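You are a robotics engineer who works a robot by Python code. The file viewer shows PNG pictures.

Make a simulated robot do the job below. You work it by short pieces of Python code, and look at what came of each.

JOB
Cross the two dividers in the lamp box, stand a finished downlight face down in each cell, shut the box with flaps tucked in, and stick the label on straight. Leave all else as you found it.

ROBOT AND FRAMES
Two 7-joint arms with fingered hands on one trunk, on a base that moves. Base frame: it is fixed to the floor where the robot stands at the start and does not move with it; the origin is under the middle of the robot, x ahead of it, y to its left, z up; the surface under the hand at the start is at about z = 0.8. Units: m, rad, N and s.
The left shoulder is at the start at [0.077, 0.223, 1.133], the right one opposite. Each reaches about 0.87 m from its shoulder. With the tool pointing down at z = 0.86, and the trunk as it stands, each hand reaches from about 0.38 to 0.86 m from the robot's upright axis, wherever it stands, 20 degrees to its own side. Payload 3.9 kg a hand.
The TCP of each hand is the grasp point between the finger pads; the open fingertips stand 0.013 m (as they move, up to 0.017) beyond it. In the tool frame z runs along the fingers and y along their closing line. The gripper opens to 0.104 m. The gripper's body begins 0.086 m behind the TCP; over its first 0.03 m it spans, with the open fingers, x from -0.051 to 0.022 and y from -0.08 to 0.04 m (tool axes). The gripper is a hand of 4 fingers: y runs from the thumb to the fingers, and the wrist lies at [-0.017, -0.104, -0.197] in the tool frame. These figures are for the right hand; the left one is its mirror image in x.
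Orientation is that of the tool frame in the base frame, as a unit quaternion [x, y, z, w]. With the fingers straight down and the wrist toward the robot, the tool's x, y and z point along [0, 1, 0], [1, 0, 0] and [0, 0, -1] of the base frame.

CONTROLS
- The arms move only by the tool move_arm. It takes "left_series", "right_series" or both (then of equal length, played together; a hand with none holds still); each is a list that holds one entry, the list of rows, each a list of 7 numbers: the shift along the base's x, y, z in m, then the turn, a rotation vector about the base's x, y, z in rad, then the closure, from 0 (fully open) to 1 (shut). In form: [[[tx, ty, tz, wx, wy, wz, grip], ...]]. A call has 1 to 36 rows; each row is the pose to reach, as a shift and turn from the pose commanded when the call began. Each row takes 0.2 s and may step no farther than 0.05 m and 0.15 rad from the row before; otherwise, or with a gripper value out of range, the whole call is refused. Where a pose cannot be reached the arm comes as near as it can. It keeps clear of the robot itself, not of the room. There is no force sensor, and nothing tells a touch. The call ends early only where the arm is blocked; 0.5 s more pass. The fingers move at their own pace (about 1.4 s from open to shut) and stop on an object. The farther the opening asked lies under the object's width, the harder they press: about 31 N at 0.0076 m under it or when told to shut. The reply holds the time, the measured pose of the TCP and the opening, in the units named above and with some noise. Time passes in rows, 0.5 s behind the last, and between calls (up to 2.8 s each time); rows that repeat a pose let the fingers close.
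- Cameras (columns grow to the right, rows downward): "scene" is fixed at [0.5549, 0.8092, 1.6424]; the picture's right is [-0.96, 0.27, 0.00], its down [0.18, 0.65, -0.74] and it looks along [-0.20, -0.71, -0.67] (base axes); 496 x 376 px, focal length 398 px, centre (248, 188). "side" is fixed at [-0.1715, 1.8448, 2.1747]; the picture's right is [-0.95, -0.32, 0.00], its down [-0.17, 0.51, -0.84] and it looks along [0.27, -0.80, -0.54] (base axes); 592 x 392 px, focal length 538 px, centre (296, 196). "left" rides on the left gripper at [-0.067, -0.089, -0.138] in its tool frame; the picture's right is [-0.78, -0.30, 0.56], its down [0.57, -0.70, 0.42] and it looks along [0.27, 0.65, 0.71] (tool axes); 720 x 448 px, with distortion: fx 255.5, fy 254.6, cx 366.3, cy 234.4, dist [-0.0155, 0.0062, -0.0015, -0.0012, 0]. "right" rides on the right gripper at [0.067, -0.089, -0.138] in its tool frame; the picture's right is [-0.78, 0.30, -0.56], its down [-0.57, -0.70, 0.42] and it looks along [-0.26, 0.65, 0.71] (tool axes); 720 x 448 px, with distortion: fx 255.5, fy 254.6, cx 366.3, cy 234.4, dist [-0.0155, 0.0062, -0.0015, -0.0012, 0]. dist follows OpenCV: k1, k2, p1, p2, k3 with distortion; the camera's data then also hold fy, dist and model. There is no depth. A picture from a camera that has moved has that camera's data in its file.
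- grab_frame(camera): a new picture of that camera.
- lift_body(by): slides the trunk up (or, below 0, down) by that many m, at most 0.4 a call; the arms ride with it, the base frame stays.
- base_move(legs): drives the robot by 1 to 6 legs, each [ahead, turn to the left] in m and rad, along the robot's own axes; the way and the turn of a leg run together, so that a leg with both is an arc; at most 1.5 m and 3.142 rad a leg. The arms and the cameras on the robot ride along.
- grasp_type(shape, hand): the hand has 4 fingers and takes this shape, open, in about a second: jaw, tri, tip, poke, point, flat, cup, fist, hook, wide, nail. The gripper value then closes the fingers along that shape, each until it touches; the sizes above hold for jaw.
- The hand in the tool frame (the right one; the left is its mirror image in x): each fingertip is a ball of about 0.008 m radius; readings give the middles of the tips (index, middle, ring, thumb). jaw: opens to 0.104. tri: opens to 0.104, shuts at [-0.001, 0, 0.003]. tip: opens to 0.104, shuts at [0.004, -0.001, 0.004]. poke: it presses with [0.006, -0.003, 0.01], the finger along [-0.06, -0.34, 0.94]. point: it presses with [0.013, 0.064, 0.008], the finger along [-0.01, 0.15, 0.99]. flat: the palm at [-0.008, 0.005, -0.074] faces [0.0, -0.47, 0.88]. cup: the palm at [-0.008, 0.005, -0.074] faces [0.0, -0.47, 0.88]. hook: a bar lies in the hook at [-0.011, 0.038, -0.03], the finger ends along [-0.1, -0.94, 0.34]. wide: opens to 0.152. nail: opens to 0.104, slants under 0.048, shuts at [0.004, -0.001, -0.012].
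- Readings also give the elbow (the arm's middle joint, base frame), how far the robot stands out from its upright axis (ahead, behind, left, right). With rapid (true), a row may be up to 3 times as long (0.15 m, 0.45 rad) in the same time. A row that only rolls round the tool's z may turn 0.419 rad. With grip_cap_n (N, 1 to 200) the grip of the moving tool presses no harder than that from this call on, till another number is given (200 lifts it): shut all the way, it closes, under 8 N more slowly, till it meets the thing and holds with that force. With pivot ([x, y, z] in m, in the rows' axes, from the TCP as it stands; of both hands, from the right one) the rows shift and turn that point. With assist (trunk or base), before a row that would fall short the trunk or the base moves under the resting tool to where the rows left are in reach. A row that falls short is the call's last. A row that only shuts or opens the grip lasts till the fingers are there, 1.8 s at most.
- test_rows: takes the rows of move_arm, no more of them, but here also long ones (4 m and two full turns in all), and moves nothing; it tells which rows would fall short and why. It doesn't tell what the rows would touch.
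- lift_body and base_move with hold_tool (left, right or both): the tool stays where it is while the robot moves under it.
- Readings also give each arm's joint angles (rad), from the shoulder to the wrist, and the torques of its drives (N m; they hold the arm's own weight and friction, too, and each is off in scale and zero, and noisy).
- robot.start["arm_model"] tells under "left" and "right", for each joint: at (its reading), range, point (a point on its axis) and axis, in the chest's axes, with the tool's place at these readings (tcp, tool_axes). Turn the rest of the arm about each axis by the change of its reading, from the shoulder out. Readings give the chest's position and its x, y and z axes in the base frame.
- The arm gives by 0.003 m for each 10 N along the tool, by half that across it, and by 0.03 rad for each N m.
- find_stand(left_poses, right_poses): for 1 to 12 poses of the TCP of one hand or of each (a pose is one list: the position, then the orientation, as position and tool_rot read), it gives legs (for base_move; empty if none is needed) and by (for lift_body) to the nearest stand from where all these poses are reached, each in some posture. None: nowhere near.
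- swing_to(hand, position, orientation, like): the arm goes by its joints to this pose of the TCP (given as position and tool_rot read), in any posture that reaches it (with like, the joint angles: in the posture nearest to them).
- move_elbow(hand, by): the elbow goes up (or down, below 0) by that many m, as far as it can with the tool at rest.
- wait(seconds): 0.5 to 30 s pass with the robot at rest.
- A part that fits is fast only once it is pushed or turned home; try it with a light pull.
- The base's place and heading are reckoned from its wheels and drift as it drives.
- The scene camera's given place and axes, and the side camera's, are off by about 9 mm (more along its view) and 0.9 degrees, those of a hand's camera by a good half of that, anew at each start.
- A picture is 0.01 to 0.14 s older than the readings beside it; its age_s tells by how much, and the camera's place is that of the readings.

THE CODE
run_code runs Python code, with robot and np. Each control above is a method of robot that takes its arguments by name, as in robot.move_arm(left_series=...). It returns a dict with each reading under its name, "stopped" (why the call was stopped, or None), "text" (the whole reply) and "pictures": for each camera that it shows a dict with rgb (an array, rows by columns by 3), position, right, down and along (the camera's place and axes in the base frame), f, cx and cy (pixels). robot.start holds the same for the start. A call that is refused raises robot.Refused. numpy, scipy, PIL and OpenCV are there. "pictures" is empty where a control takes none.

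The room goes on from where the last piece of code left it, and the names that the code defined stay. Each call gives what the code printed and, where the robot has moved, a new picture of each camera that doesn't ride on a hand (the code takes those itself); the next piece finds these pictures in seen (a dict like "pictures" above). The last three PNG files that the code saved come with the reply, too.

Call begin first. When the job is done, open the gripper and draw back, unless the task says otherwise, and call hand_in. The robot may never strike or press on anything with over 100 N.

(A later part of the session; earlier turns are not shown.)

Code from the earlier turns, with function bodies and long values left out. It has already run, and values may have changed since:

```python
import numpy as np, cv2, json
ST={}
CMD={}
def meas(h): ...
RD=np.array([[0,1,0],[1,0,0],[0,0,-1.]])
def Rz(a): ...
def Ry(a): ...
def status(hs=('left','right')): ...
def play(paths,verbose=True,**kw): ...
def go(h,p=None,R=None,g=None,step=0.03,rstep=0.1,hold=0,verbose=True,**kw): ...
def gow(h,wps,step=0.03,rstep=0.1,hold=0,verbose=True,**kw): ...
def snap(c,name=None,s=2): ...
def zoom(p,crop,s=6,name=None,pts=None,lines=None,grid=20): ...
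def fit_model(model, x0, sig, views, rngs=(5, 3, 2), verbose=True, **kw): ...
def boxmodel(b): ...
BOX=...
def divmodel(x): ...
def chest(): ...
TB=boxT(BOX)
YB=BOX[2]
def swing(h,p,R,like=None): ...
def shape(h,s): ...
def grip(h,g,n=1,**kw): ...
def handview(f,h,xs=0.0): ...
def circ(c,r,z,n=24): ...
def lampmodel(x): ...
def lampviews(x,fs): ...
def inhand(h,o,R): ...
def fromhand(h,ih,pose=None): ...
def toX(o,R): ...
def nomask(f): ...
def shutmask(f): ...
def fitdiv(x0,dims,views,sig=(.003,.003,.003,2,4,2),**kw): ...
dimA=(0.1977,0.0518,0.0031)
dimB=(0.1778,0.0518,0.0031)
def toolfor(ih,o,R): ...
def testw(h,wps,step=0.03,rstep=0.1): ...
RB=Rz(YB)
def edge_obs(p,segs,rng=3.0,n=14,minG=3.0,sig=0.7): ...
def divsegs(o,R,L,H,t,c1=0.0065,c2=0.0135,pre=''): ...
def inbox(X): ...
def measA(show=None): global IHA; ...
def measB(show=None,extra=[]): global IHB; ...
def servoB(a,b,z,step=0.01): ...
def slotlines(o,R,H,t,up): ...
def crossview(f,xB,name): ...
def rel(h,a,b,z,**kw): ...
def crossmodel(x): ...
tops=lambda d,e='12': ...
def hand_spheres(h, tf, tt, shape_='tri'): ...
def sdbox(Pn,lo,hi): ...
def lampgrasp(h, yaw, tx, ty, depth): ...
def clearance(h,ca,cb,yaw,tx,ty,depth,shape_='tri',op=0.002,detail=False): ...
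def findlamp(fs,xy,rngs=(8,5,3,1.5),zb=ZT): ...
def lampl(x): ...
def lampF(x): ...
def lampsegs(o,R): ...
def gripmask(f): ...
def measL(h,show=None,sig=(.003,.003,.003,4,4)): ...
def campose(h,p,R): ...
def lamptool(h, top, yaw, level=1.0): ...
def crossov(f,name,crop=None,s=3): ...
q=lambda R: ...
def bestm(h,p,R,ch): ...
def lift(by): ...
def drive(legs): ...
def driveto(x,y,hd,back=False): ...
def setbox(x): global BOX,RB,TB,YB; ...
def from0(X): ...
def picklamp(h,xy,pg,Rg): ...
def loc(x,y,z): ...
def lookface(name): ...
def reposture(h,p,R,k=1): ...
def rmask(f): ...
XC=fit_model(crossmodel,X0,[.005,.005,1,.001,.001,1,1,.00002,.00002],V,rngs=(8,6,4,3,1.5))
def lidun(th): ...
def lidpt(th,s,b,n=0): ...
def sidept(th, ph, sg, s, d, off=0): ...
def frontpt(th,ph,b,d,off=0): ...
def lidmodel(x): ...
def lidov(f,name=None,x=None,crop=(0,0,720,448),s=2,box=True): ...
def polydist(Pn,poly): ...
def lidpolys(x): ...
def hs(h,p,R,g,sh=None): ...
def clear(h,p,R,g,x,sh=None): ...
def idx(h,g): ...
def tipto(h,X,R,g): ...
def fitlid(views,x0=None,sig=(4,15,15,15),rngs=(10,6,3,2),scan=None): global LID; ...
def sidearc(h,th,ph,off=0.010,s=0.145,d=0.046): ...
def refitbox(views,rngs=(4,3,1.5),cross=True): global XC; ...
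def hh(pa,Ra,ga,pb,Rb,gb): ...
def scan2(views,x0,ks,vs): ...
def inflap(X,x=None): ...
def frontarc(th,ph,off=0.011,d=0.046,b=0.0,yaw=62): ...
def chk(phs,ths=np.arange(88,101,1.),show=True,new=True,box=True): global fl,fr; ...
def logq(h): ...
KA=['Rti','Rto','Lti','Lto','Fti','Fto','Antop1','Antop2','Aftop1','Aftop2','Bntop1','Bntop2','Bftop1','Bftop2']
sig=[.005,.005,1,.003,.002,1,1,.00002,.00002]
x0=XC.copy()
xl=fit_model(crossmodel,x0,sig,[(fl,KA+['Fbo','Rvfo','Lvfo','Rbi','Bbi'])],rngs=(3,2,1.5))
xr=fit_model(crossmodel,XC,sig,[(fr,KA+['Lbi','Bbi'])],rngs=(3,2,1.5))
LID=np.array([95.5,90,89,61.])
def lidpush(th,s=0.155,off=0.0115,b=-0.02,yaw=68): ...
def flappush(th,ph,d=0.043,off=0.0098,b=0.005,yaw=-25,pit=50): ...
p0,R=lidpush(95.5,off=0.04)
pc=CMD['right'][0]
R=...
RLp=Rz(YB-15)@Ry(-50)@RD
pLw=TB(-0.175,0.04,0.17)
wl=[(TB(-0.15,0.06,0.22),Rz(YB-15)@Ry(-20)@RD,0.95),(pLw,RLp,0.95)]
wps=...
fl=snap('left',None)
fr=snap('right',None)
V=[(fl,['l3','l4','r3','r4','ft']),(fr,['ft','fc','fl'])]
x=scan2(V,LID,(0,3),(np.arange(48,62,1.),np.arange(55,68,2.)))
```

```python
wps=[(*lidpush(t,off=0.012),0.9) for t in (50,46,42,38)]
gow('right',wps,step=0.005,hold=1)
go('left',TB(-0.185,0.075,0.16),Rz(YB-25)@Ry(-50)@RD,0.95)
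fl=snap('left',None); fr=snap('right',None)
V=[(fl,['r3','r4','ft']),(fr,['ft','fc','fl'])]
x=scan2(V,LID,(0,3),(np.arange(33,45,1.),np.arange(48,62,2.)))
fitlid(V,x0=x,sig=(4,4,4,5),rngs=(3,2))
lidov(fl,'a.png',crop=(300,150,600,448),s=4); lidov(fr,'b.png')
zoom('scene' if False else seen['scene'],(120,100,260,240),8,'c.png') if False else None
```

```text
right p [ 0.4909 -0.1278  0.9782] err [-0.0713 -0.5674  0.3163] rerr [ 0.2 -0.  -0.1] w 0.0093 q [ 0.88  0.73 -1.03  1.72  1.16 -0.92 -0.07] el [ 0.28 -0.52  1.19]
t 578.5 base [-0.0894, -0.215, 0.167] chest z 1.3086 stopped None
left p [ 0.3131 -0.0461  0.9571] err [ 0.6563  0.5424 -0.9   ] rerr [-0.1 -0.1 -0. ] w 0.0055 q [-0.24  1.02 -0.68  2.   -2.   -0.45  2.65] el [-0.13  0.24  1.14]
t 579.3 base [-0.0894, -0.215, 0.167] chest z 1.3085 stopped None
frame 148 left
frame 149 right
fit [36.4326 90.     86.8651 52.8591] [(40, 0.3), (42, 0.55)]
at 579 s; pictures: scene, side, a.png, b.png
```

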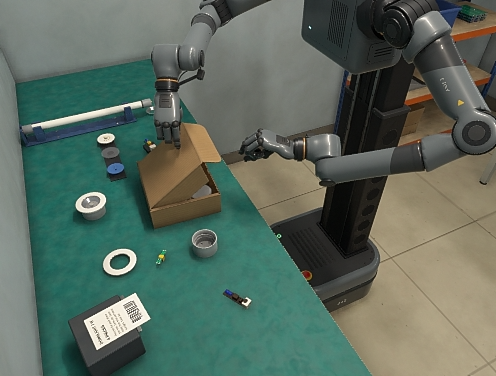

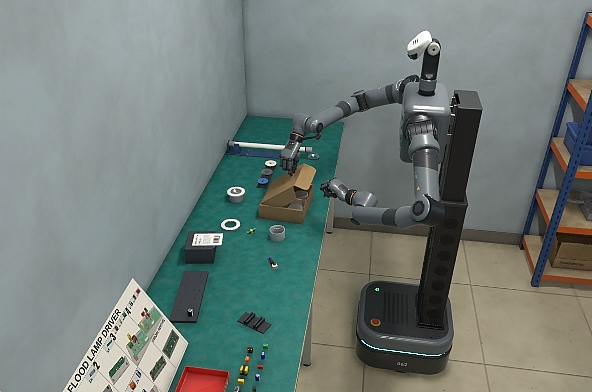

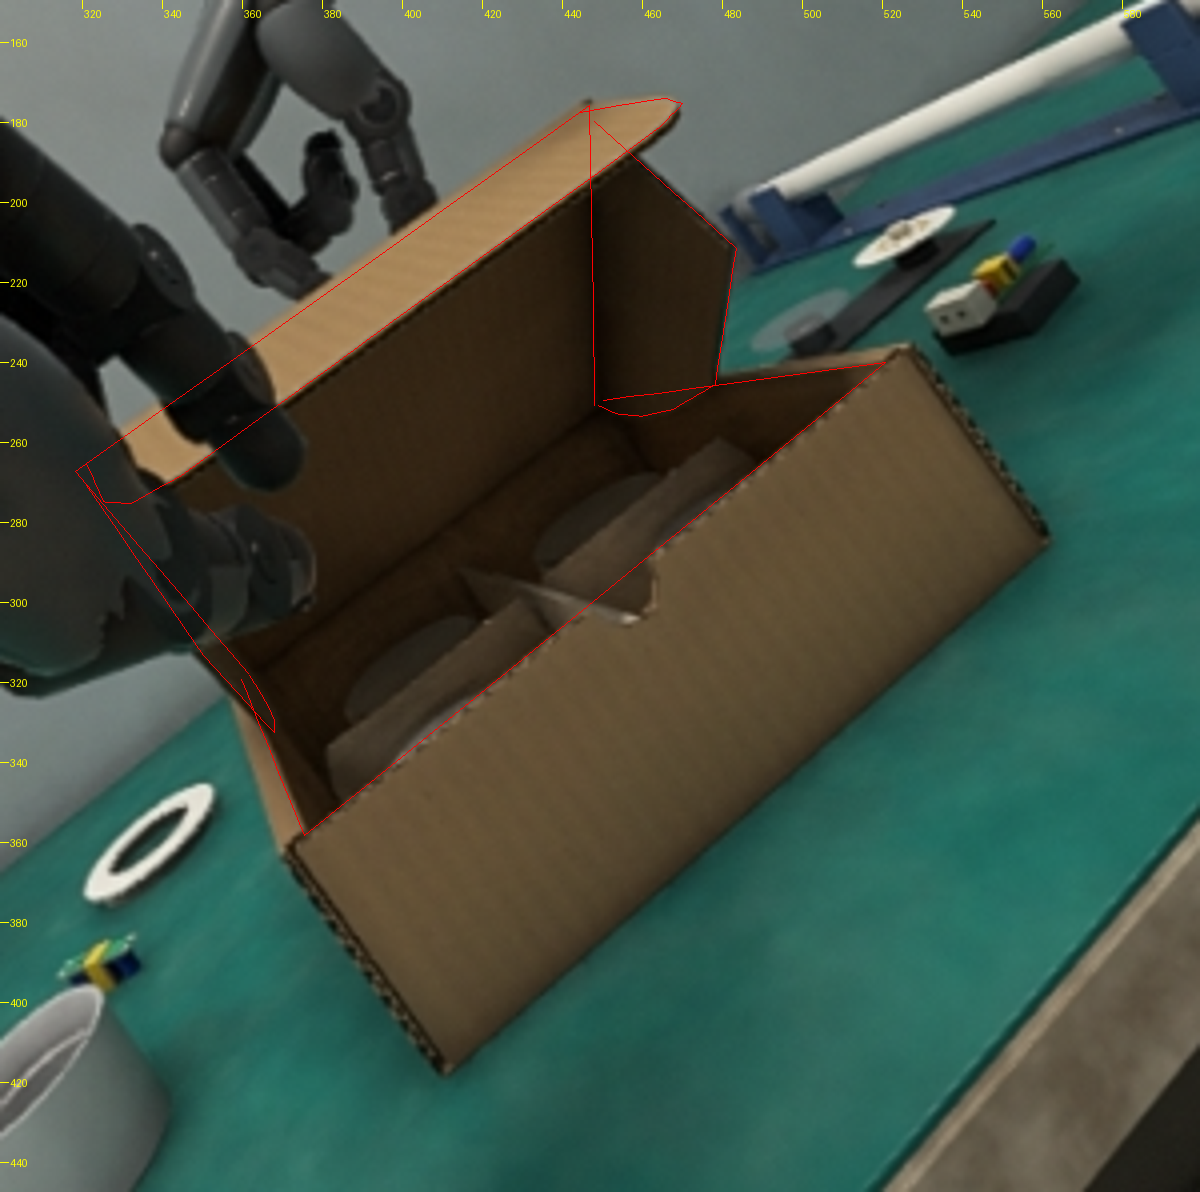

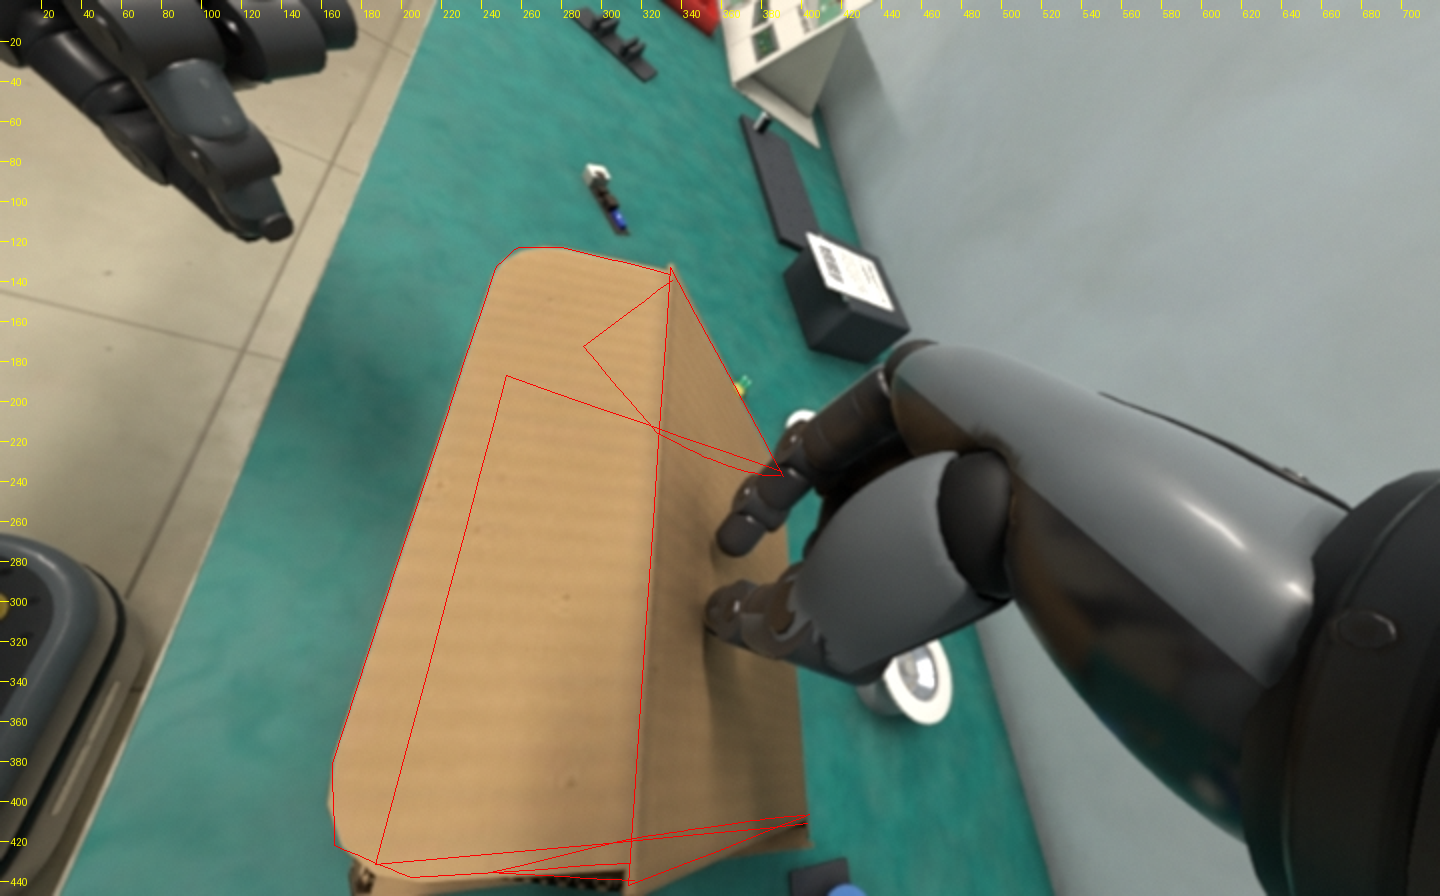

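```python
wps=[(*lidpush(t,off=0.012),0.9) for t in (35,32,28.5)]
gow('right',wps,step=0.005,hold=1)
GL=0.55
def flappush(th,ph,d=0.043,off=0.0098,b=0.0,yaw=-15,pit=48,g=GL):
    R=Rz(YB+yaw)@Ry(-pit)@RD
    return tipto('left',frontpt(th,ph,b,d,off),R,g),R
path=[(27,53,0.049,0.035),(27,53,0.049,0.016),(27,58,0.049,0.0098),(27,66,0.048,0.0098),(27,74,0.047,0.0098),(27,82,0.046,0.0098),(27,92,0.0445,0.0098),(27,101,0.043,0.0098),(20,101,0.043,0.0098),(16,100,0.043,0.0098)]
W=[]
for t,ph,d,off in path:
    p,R=flappush(t,ph,d,off); W.append((p,R,GL)); print(t,ph,p.round(3),clear('left',p,R,GL,[t,90,89,ph]),hh(p,R,GL,*lidpush(t),0.9))
pre=(W[0][0]+RB@np.array([-0.03,0.01,0.01]),W[0][1],GL)
print(testw('left',[pre]+W))
grip('left',GL,1)
gow('left',[pre,W[0]],step=0.015)
fl=snap('left',None); fr=snap('right',None)
V=[(fl,['r4','ft']),(fr,['ft','fc','fl'])]
x=scan2(V,LID,(0,3),(np.arange(23,33,1.),np.arange(48,62,2.)))
fitlid(V,x0=x,sig=(4,.1,.1,5),rngs=(3,2))
lidov(fl,'a.png'); lidov(fr,'b.png')
```

```text
right p [ 0.4751 -0.1291  0.9579] err [-0.1995 -0.4357  0.3946] rerr [ 0.2 -0.  -0.1] w 0.0096 q [ 0.83  0.73 -1.05  1.76  1.1  -0.9  -0.04] el [ 0.27 -0.53  1.18]
t 580.9 base [-0.0894, -0.215, 0.167] chest z 1.3086 stopped None
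27 53 [ 0.351 -0.103  0.945] {'lid': 50, 'L': 99, 'R': 111, 'F': 25, 'box': 78, 'table': 113} 79
27 53 [ 0.359 -0.102  0.928] {'lid': 42, 'L': 87, 'R': 105, 'F': 6, 'box': 62, 'table': 96} 69
27 58 [ 0.363 -0.102  0.918] {'lid': 40, 'L': 82, 'R': 103, 'F': 0, 'box': 55, 'table': 86} 66
27 66 [ 0.367 -0.102  0.913] {'lid': 37, 'L': 79, 'R': 101, 'F': 0, 'box': 49, 'table': 81} 63
27 74 [ 0.371 -0.101  0.907] {'lid': 34, 'L': 75, 'R': 99, 'F': 0, 'box': 44, 'table': 76} 60
27 82 [ 0.376 -0.101  0.903] {'lid': 31, 'L': 71, 'R': 98, 'F': 0, 'box': 38, 'table': 71} 56
27 92 [ 0.382 -0.1    0.899] {'lid': 27, 'L': 65, 'R': 96, 'F': 0, 'box': 31, 'table': 67} 50
27 101 [ 0.389 -0.1    0.897] {'lid': 23, 'L': 60, 'R': 94, 'F': 0, 'box': 25, 'table': 65} 44
20 101 [ 0.384 -0.1    0.873] {'lid': 20, 'L': 58, 'R': 94, 'F': 0, 'box': 15, 'table': 41} 42
16 100 [ 0.382 -0.1    0.86 ] {'lid': 19, 'L': 57, 'R': 94, 'F': 0, 'box': 2, 'table': 28} 42
every row is in reach
True
g 0.55 w 0.0455 [[-0.0088, 0.0294, 0.0041], [0.0105, -0.0043, -0.0463], [0.0303, -0.0069, -0.0543], [0.0003, -0.0324, 0.0026]]
left p [ 0.3523 -0.1033  0.9462] err [ 1.5564 -0.3163  1.0764] rerr [-0.1 -0.1 -0.3] w 0.0456 q [-0.35  0.48 -0.62  1.9  -1.87 -0.3   2.11] el [-0.15  0.12  1.06]
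t 583.9 base [-0.0894, -0.215, 0.167] chest z 1.3091 stopped None
frame 150 left
frame 151 right
fit [26.5948 90.     86.8847 50.5853] [(22, 1.24), (42, 0.42)]
at 584 s; pictures: scene, side, a.png, b.png
```

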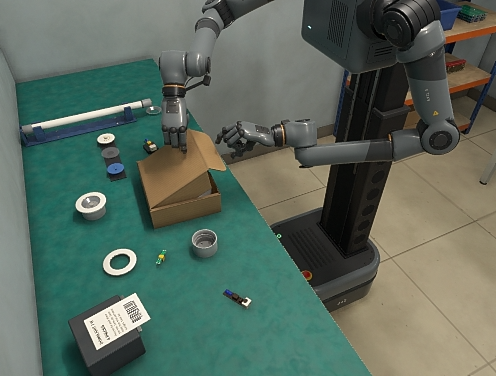

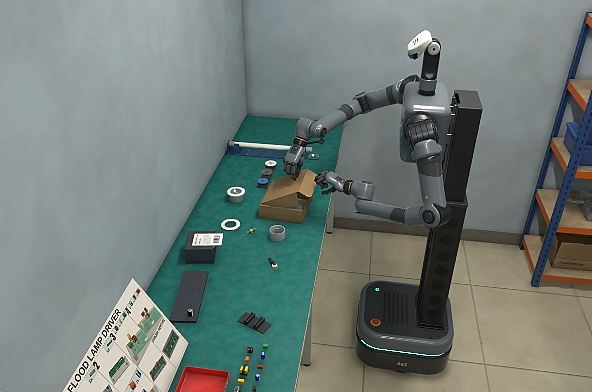

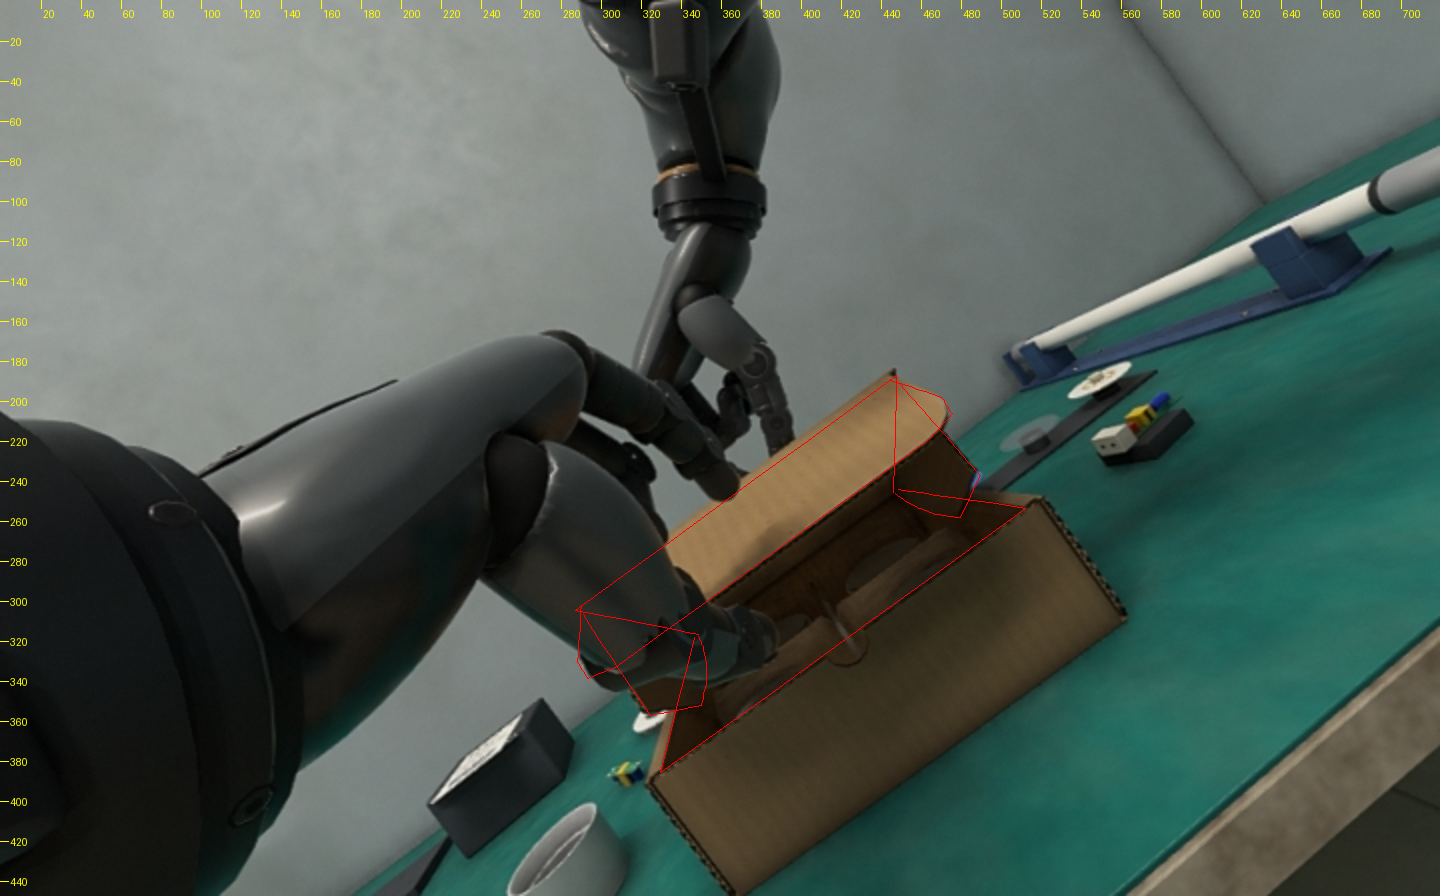

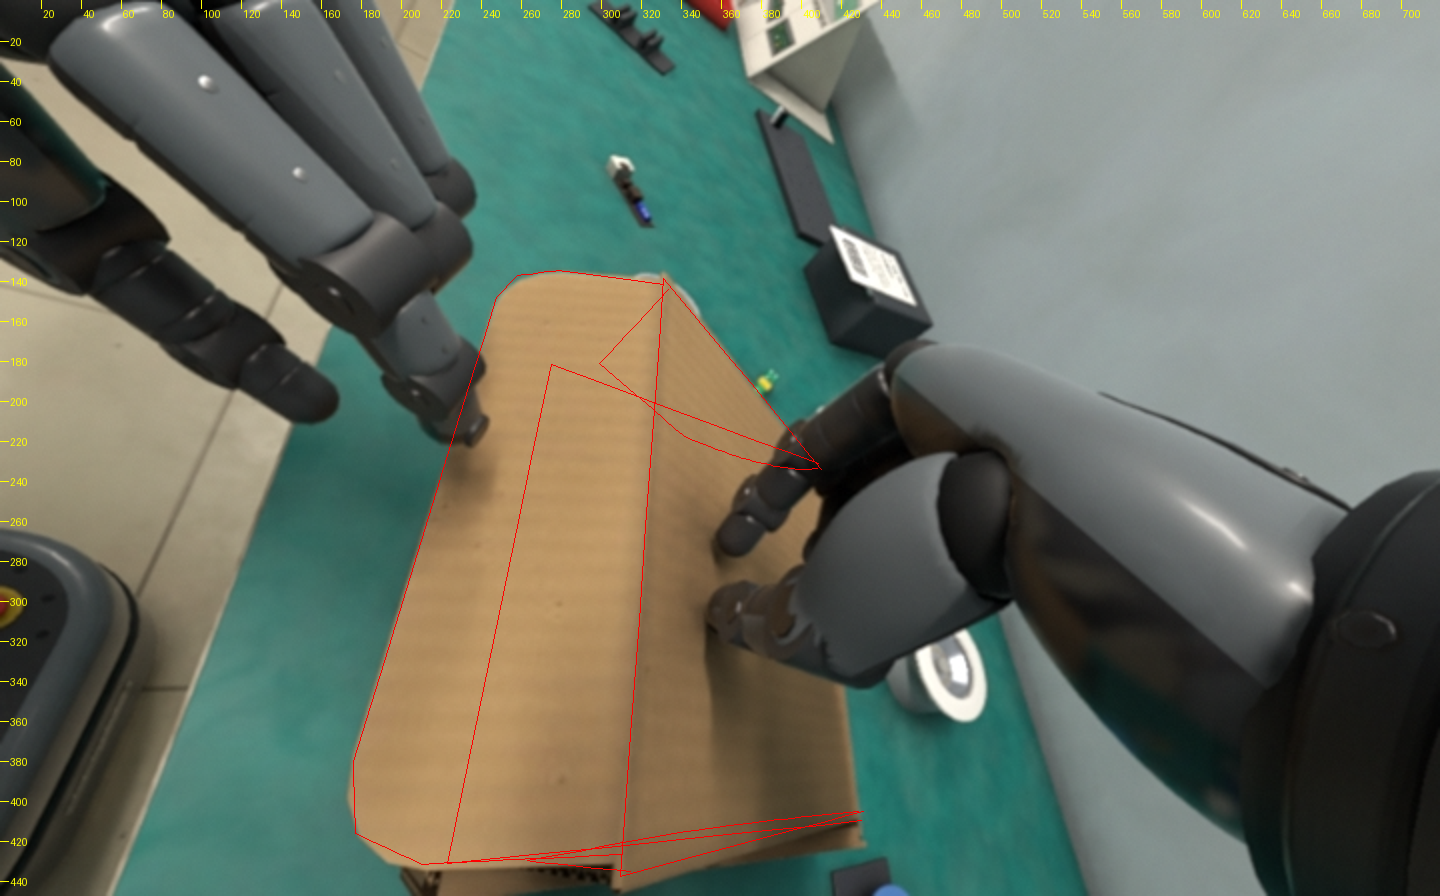

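```python
path=[(26.6,51,0.049,0.018),(26.6,53,0.049,0.0098),(26.7,60,0.048,0.0098),(26.8,68,0.047,0.0098),(27,76,0.046,0.0098),(27,82,0.045,0.0098)]
W=[(*flappush(t,ph,d,off),GL) for t,ph,d,off in path]
gow('left',W,step=0.004,hold=1)
def chk2(phs,ths,show=True,box=True):
    global fl,fr
    fl=snap('left',None); fr=snap('right',None)
    if box: refitbox([(fl,['Fbo','Rvfo','Lvfo','Fto']),(fr,['Fto'])] if box is True else box,rngs=(4,3,2))
    V=[(fl,['ft','fr','fc']),(fr,['ft','fc','fl','lc'])]
    x=scan2(V,LID,(0,3),(ths,phs))
    fitlid(V,x0=x,sig=(4,.1,.1,8),rngs=(3,2))
    B=boxmodel(BOX); L=list(lidmodel(LID).values())+[B[k] for k in('Fti','Fto','Fbo','Rvfo','Lvfo','Rti','Lti')]
    if show: zoom(fl,(260,150,660,448),3,'a.png',lines=L); zoom(fr,(120,100,480,448),3,'b.png',lines=L)
    status(); pm,Rm=meas('left'); print('b,d,off',inflap(pm+Rm@np.array(ST['left_fingertips'][0])),'tip a,z',inbox(frontpt(LID[0],LID[3],0,0.063)))
chk2(np.arange(60,90,2.),np.arange(20,30,1.),box=False)
```

```text
left p [ 0.3767 -0.0996  0.9041] err [0.5171 1.0596 0.1948] rerr [-0.1 -0.2 -0.4] w 0.0444 q [-0.21  0.5  -0.67  1.72 -1.97 -0.38  2.3 ] el [-0.12  0.13  1.05]
t 587.4 base [-0.0894, -0.215, 0.167] chest z 1.3079 stopped None
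frame 152 left
frame 153 right
fit [26.6112 90.     86.8847 80.902 ] [(29, 0.79), (46, 0.59)]
left p [ 0.3767 -0.0996  0.9041] err [0.5171 1.0596 0.1948] rerr [-0.1 -0.2 -0.4] w 0.0444 q [-0.21  0.5  -0.67  1.72 -1.97 -0.38  2.3 ] el [-0.12  0.13  1.05]
right p [ 0.4747 -0.1293  0.9584] err [-0.5995 -0.6357  0.8946] rerr [ 0.2 -0.  -0.1] w 0.0112 q [ 0.83  0.73 -1.05  1.76  1.1  -0.9  -0.04] el [ 0.27 -0.53  1.18]
t 587.4 base [-0.0894, -0.215, 0.167] chest z 1.3079 stopped None
b,d,off [0.0015 0.0452 0.0081] tip a,z [-0.1092 -0.      0.1055]
at 587 s; pictures: scene, side, a.png, b.png
```

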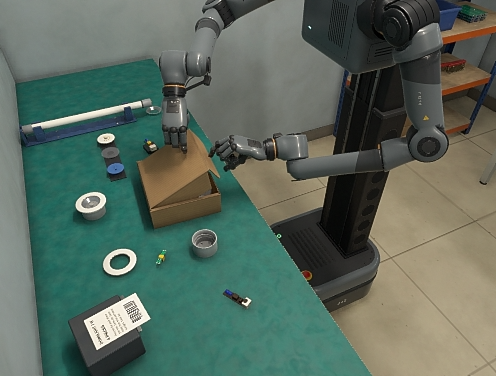

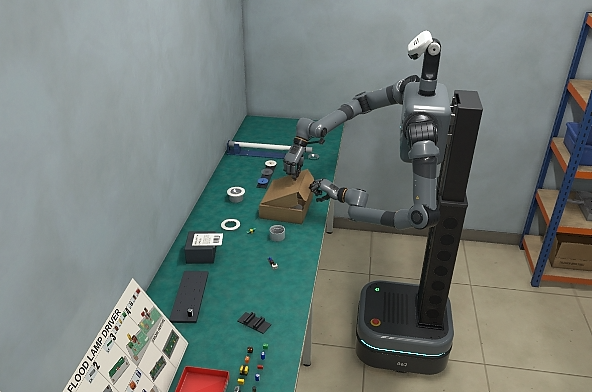

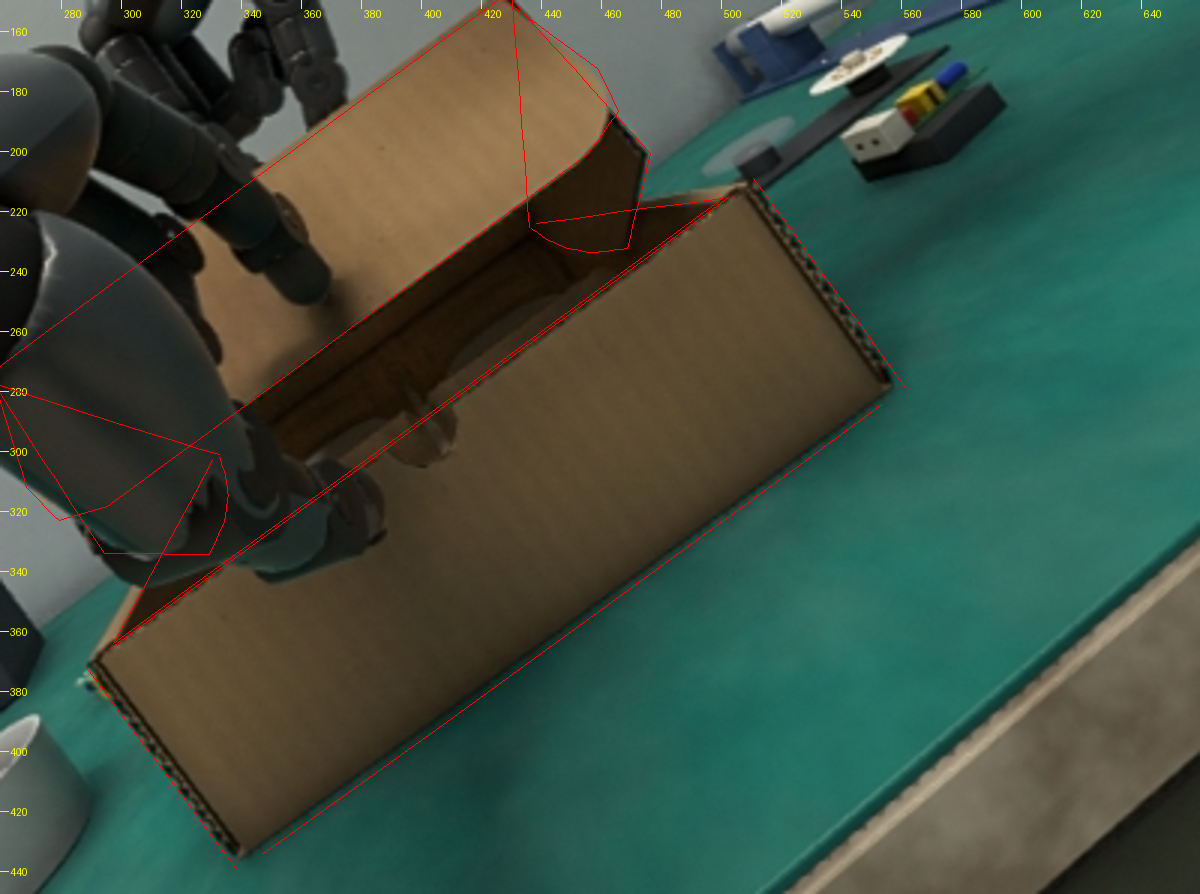

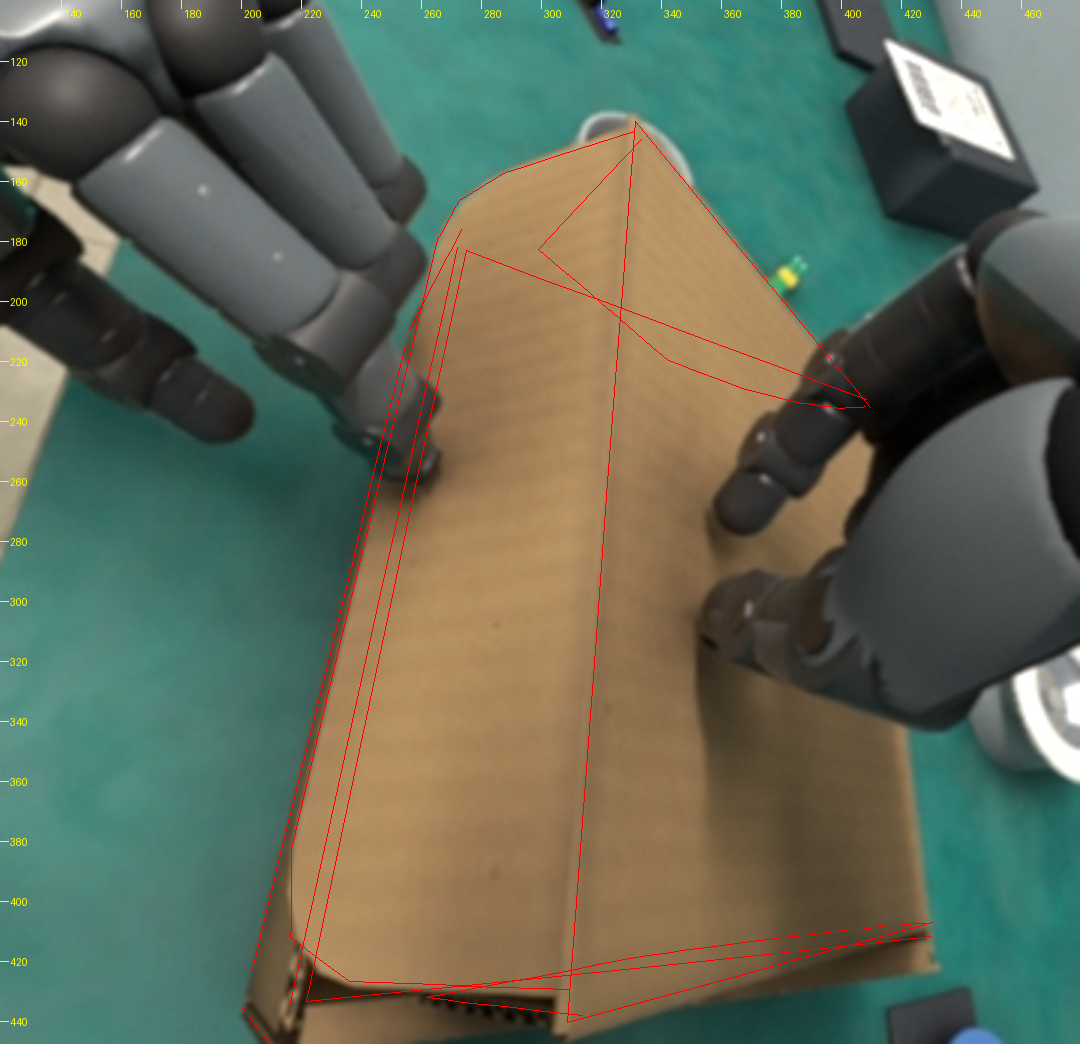

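```python
path=[(26.8,88,0.0445,0.009),(26.5,94,0.044,0.009),(26.2,102,0.043,0.0085)]
W=[(*flappush(t,ph,d,off),GL) for t,ph,d,off in path]
gow('left',W,step=0.003,hold=1)
chk2(np.arange(88,110,2.),np.arange(22,30,1.),box=False)
```

```text
left p [ 0.3882 -0.0996  0.8942] err [-1.7939 -0.2021  1.0147] rerr [-0.1 -0.2 -0.4] w 0.0477 q [-0.16  0.5  -0.68  1.66 -1.98 -0.39  2.34] el [-0.1   0.13  1.04]
t 589.2 base [-0.0894, -0.215, 0.167] chest z 1.3079 stopped None
frame 154 left
frame 155 right
fit [ 26.0244  90.      86.8847 100.5748] [(27, 1.65), (40, 1.12)]
left p [ 0.3882 -0.0996  0.8942] err [-1.7939 -0.2021  1.0147] rerr [-0.1 -0.2 -0.4] w 0.0477 q [-0.16  0.5  -0.68  1.66 -1.98 -0.39  2.34] el [-0.1   0.13  1.04]
right p [ 0.4746 -0.1293  0.9584] err [-0.6995 -0.6357  0.8946] rerr [ 0.2 -0.  -0.1] w 0.0112 q [ 0.83  0.73 -1.05  1.76  1.1  -0.9  -0.04] el [ 0.27 -0.53  1.18]
t 589.2 base [-0.0894, -0.215, 0.167] chest z 1.3079 stopped None
b,d,off [-0.0002  0.0435  0.0108] tip a,z [-0.0901  0.      0.0942]
at 589 s; pictures: scene, side, a.png, b.png
```

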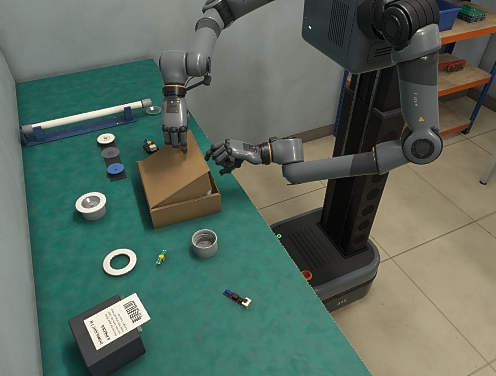

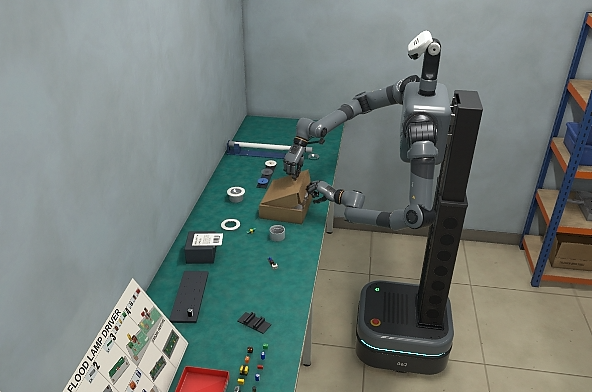

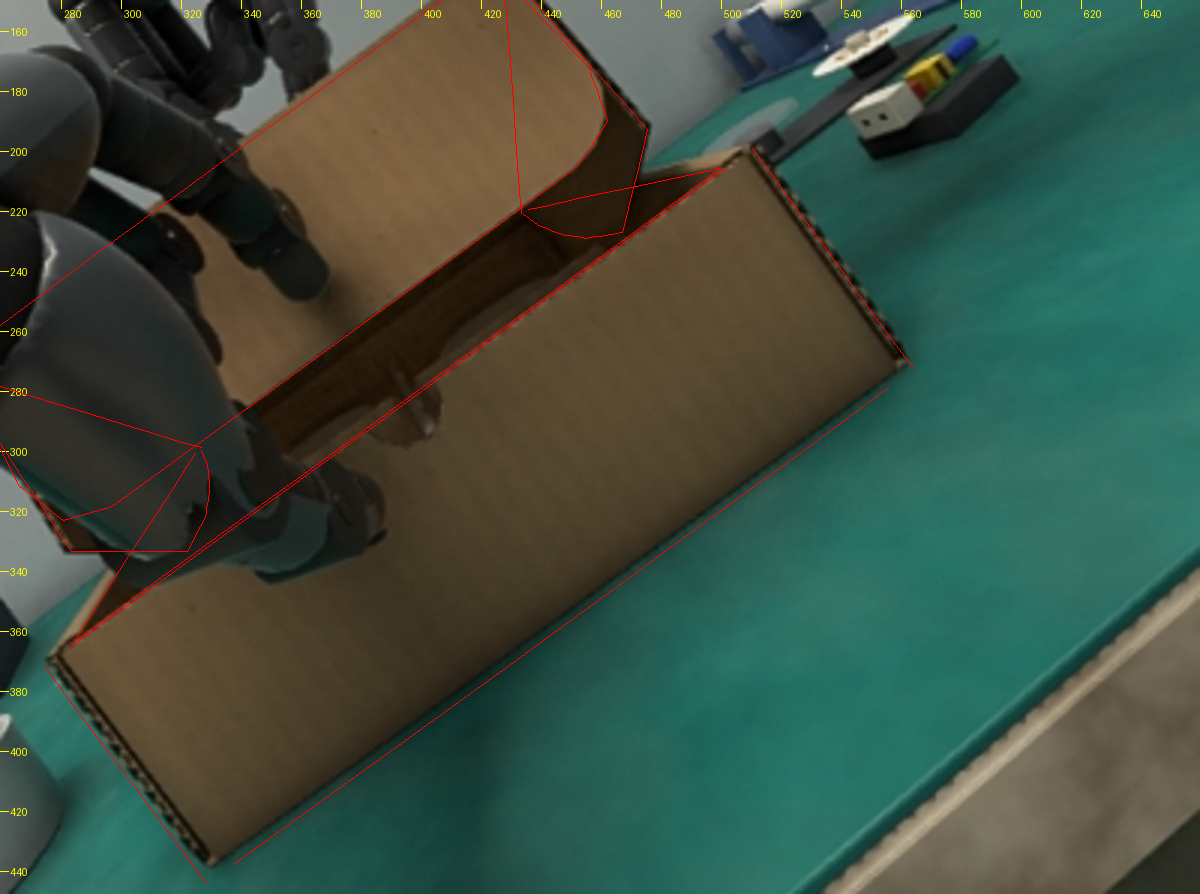

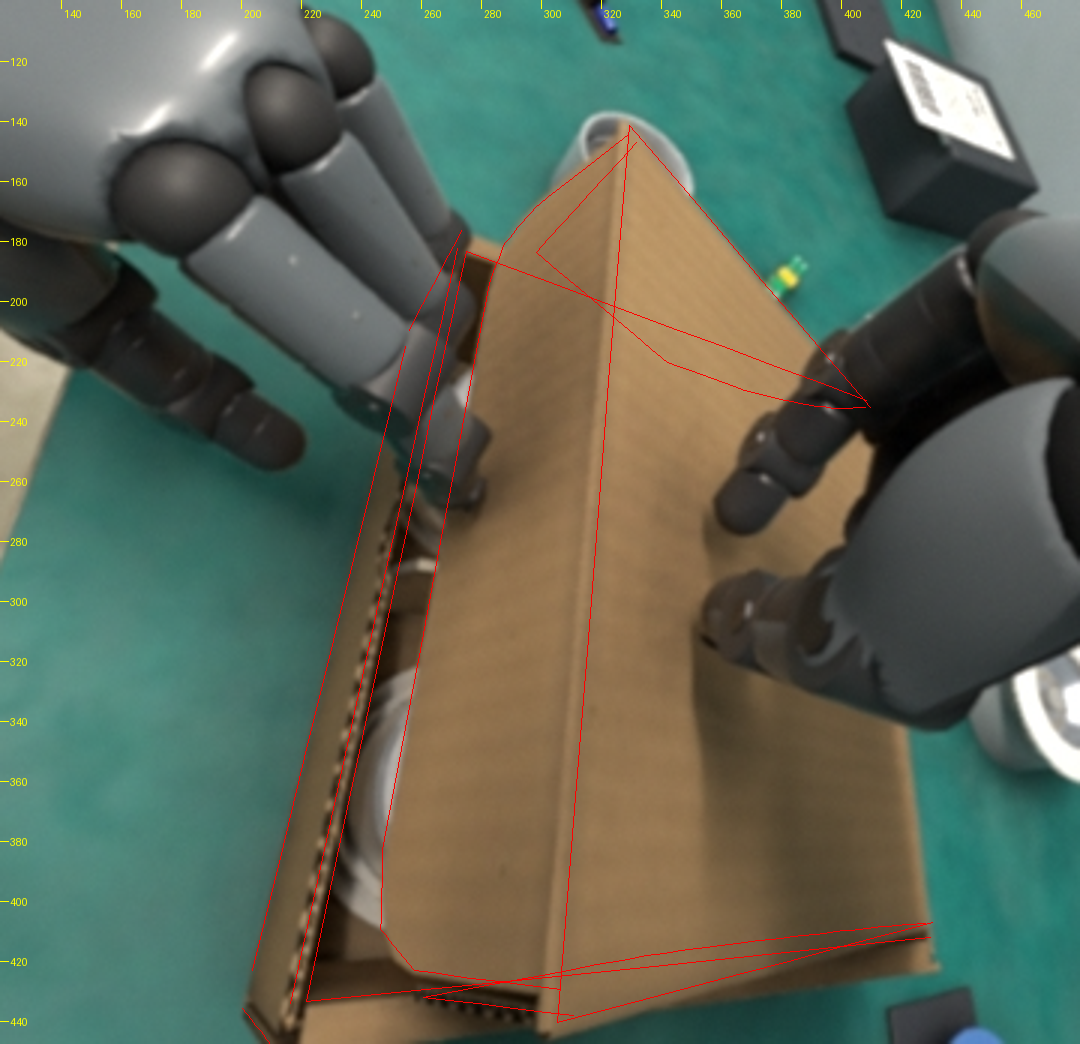

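```python
ts=np.linspace(26.2,17,12)[1:]
Ls=[(*flappush(t,102-(26.2-t)*0.1,0.043,0.0085),GL) for t in ts]; Rs=[(*lidpush(t+2.2,off=0.012),0.9) for t in ts]
Ls+=[Ls[-1]]; Rs+=[Rs[-1]]
play({'left':Ls,'right':Rs})
chk2(np.arange(92,108,2.),np.arange(14,22,1.),box=False)
```

```text
left p [ 0.3849 -0.1     0.8629] err [ 0.1452 -0.1235  0.194 ] rerr [-0.1 -0.1 -0.3] w 0.0475 q [-0.11  0.52 -0.75  1.56 -2.02 -0.48  2.44] el [-0.09  0.14  1.04]
right p [ 0.4626 -0.1297  0.9348] err [-0.8078  0.0507 -0.5068] rerr [ 0.2 -0.  -0.1] w 0.0112 q [ 0.79  0.73 -1.07  1.76  1.05 -0.86 -0.03] el [ 0.26 -0.53  1.17]
t 592.0 base [-0.0894, -0.215, 0.167] chest z 1.3079 stopped None
frame 156 left
frame 157 right
fit [15.7717 90.     86.8847 98.2396] [(13, 1.74), (47, 0.2)]
left p [ 0.3849 -0.1     0.8629] err [ 0.1452 -0.1235  0.194 ] rerr [-0.1 -0.1 -0.3] w 0.0475 q [-0.11  0.52 -0.75  1.56 -2.02 -0.48  2.44] el [-0.09  0.14  1.04]
right p [ 0.4626 -0.1297  0.9348] err [-0.8078  0.0507 -0.5068] rerr [ 0.2 -0.  -0.1] w 0.0112 q [ 0.79  0.73 -1.07  1.76  1.05 -0.86 -0.03] el [ 0.26 -0.53  1.17]
t 592.0 base [-0.0894, -0.215, 0.167] chest z 1.3079 stopped None
b,d,off [-0.0003  0.0403  0.008 ] tip a,z [-0.0936  0.      0.0609]
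at 592 s; pictures: scene, side, a.png, b.png
```

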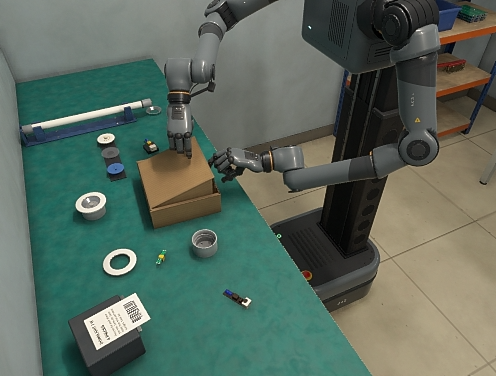

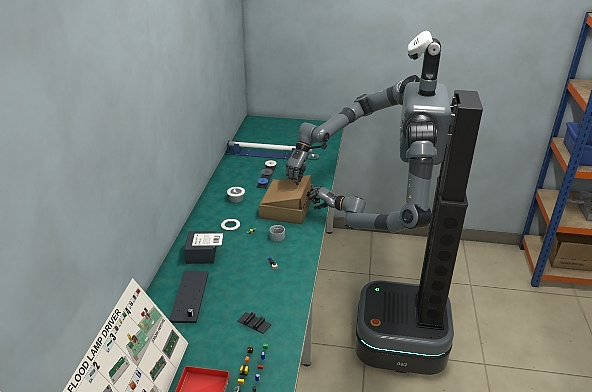

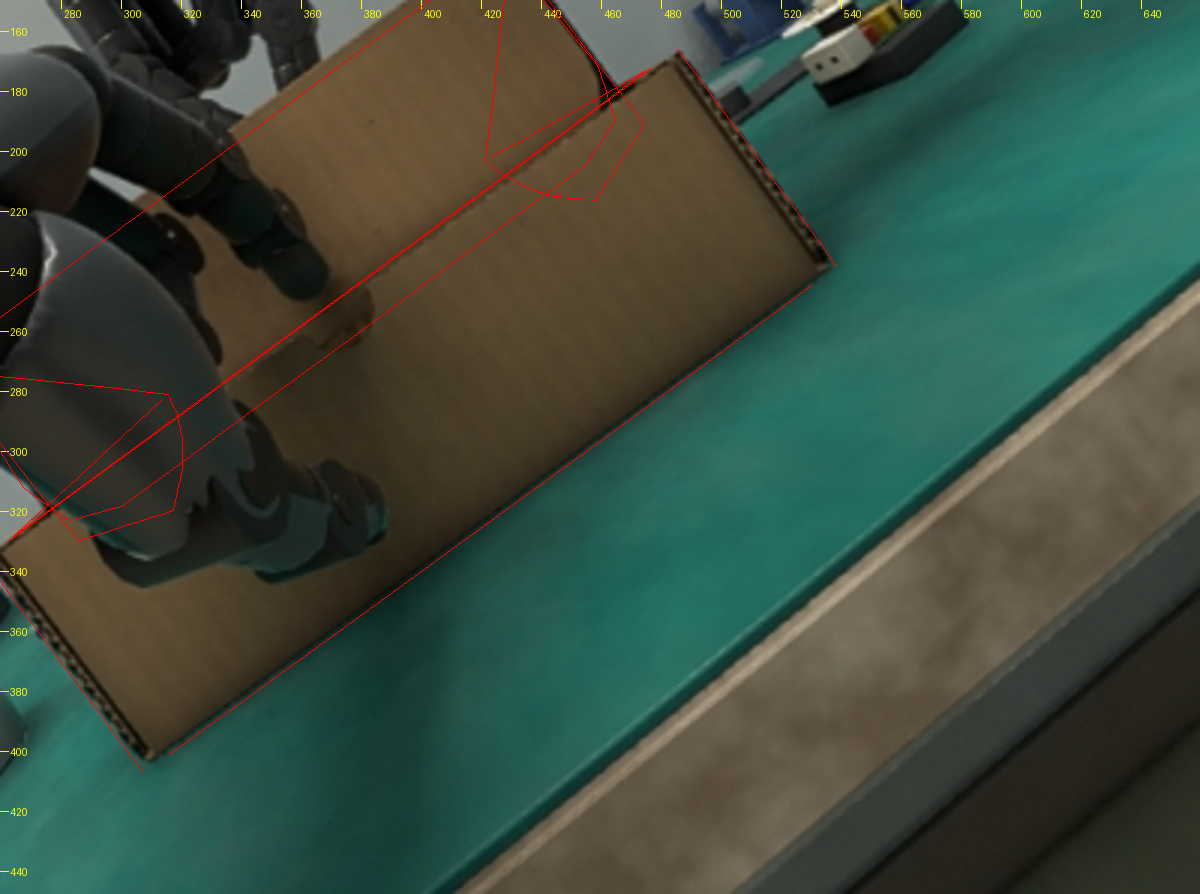

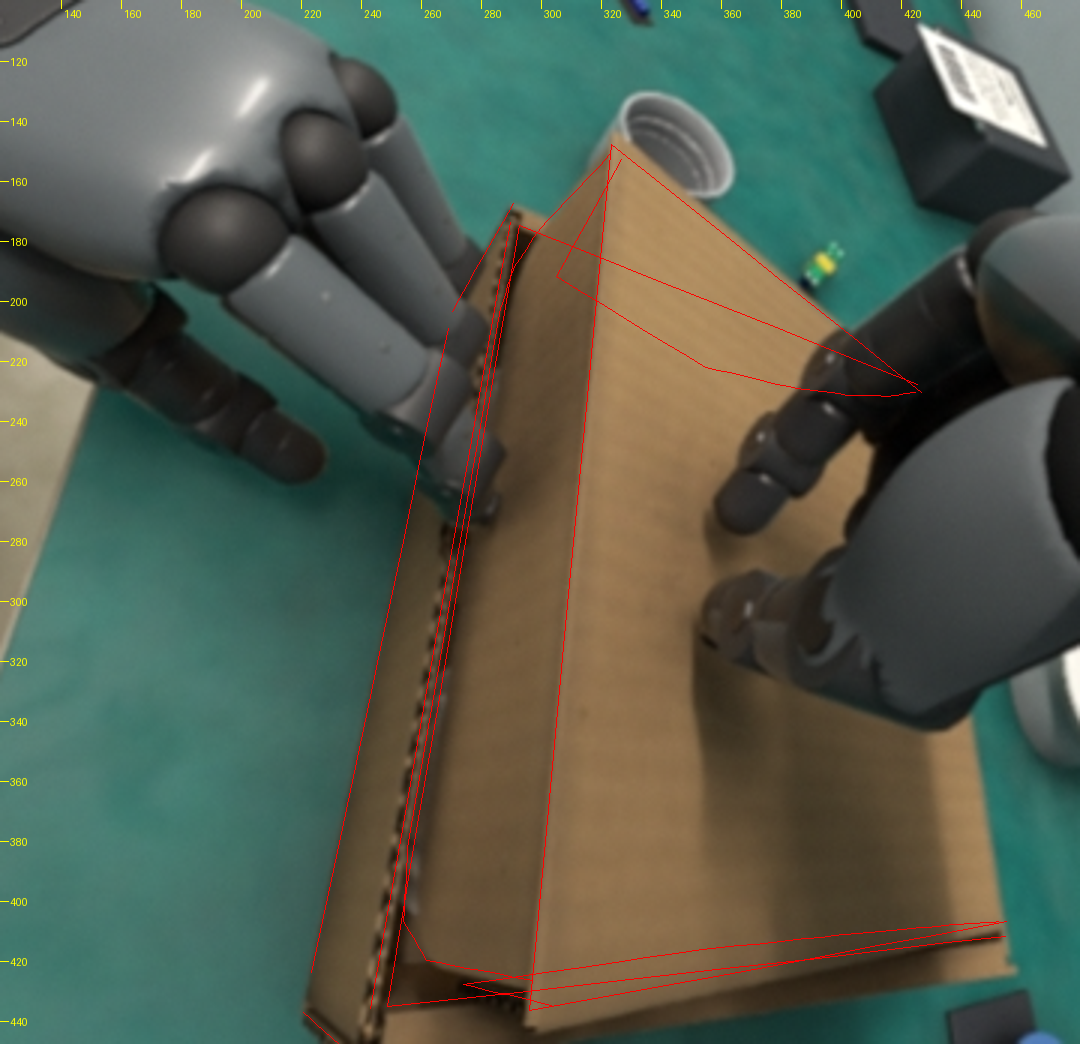

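```python
pl,Rl=CMD['left'][0],CMD['left'][1]
gow('left',[(pl+RB@np.array([-0.012,0,0.001]),Rl,GL),(pl+RB@np.array([-0.05,0.02,0.035]),Rl,GL)],step=0.006)
TQ=[]; logq('right')
for tt in ([17,15.5],[14,12.5],[11,9.5]):
    gow('right',[(*lidpush(t,off=0.012),0.9) for t in tt],step=0.003,verbose=False); logq('right')
for t in TQ: print(t[0],t[2].round(2),(t[3]*1000).round(1))
def chk3(ths):
    global fl,fr
    fl=snap('left',None); fr=snap('right',None)
    V=[(fl,['fc']),(fr,['fc','lc','rc'])]
    x=scan2(V,LID,(0,3),(ths,[95]))
    fitlid(V,x0=x,sig=(4,.1,.1,.1),rngs=(3,2))
    B=boxmodel(BOX); M=lidmodel(LID); L=[M[k] for k in ('fc','lc','rc')]+[B[k] for k in('Fti','Fto','Fbo','Rvfo','Lvfo','Rti','Lti')]
    zoom(fl,(260,150,660,448),3,'a.png',lines=L); zoom(fr,(160,100,520,448),3,'b.png',lines=L); status()
chk3(np.arange(5,14,0.5))
```

```text
left p [ 0.334  -0.0843  0.8973] err [ 0.8575  0.2085 -0.406 ] rerr [-0.  -0.1 -0.2] w 0.0475 q [-0.27  0.64 -0.72  1.79 -1.97 -0.47  2.36] el [-0.14  0.16  1.07]
t 594.8 base [-0.0894, -0.215, 0.167] chest z 1.3079 stopped None
594.8 [16.04  3.03  7.03  4.39 -0.59  0.5   0.04] [-0.4 -0.  -0.6]
596.1 [14.83  2.66  6.01  3.85 -0.37  0.27  0.04] [-0.2 -0.3  1.1]
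597.1 [14.45  3.33  6.33  4.62 -0.46  0.39  0.05] [-2.2 -0.3 -0.1]
598.4 [14.4   2.78  6.31  4.09 -0.65  0.27  0.01] [-1.3 -0.1  0.9]
frame 158 left
frame 159 right
fit [ 9.2153 90.     86.8847 95.    ] [(11, 0.02), (26, 0.59)]
left p [ 0.3339 -0.0837  0.8985] err [0.7575 0.8085 0.794 ] rerr [-0.  -0.1 -0.2] w 0.0475 q [-0.27  0.64 -0.72  1.79 -1.97 -0.47  2.35] el [-0.14  0.16  1.07]
right p [ 0.4537 -0.1306  0.9113] err [-1.2812 -0.0794  0.8822] rerr [ 0.2 -0.  -0.1] w 0.011 q [ 0.77  0.72 -1.11  1.75  1.01 -0.82 -0.02] el [ 0.25 -0.53  1.16]
t 598.4 base [-0.0894, -0.215, 0.167] chest z 1.308 stopped None
at 598 s; pictures: scene, side, a.png, b.png
```

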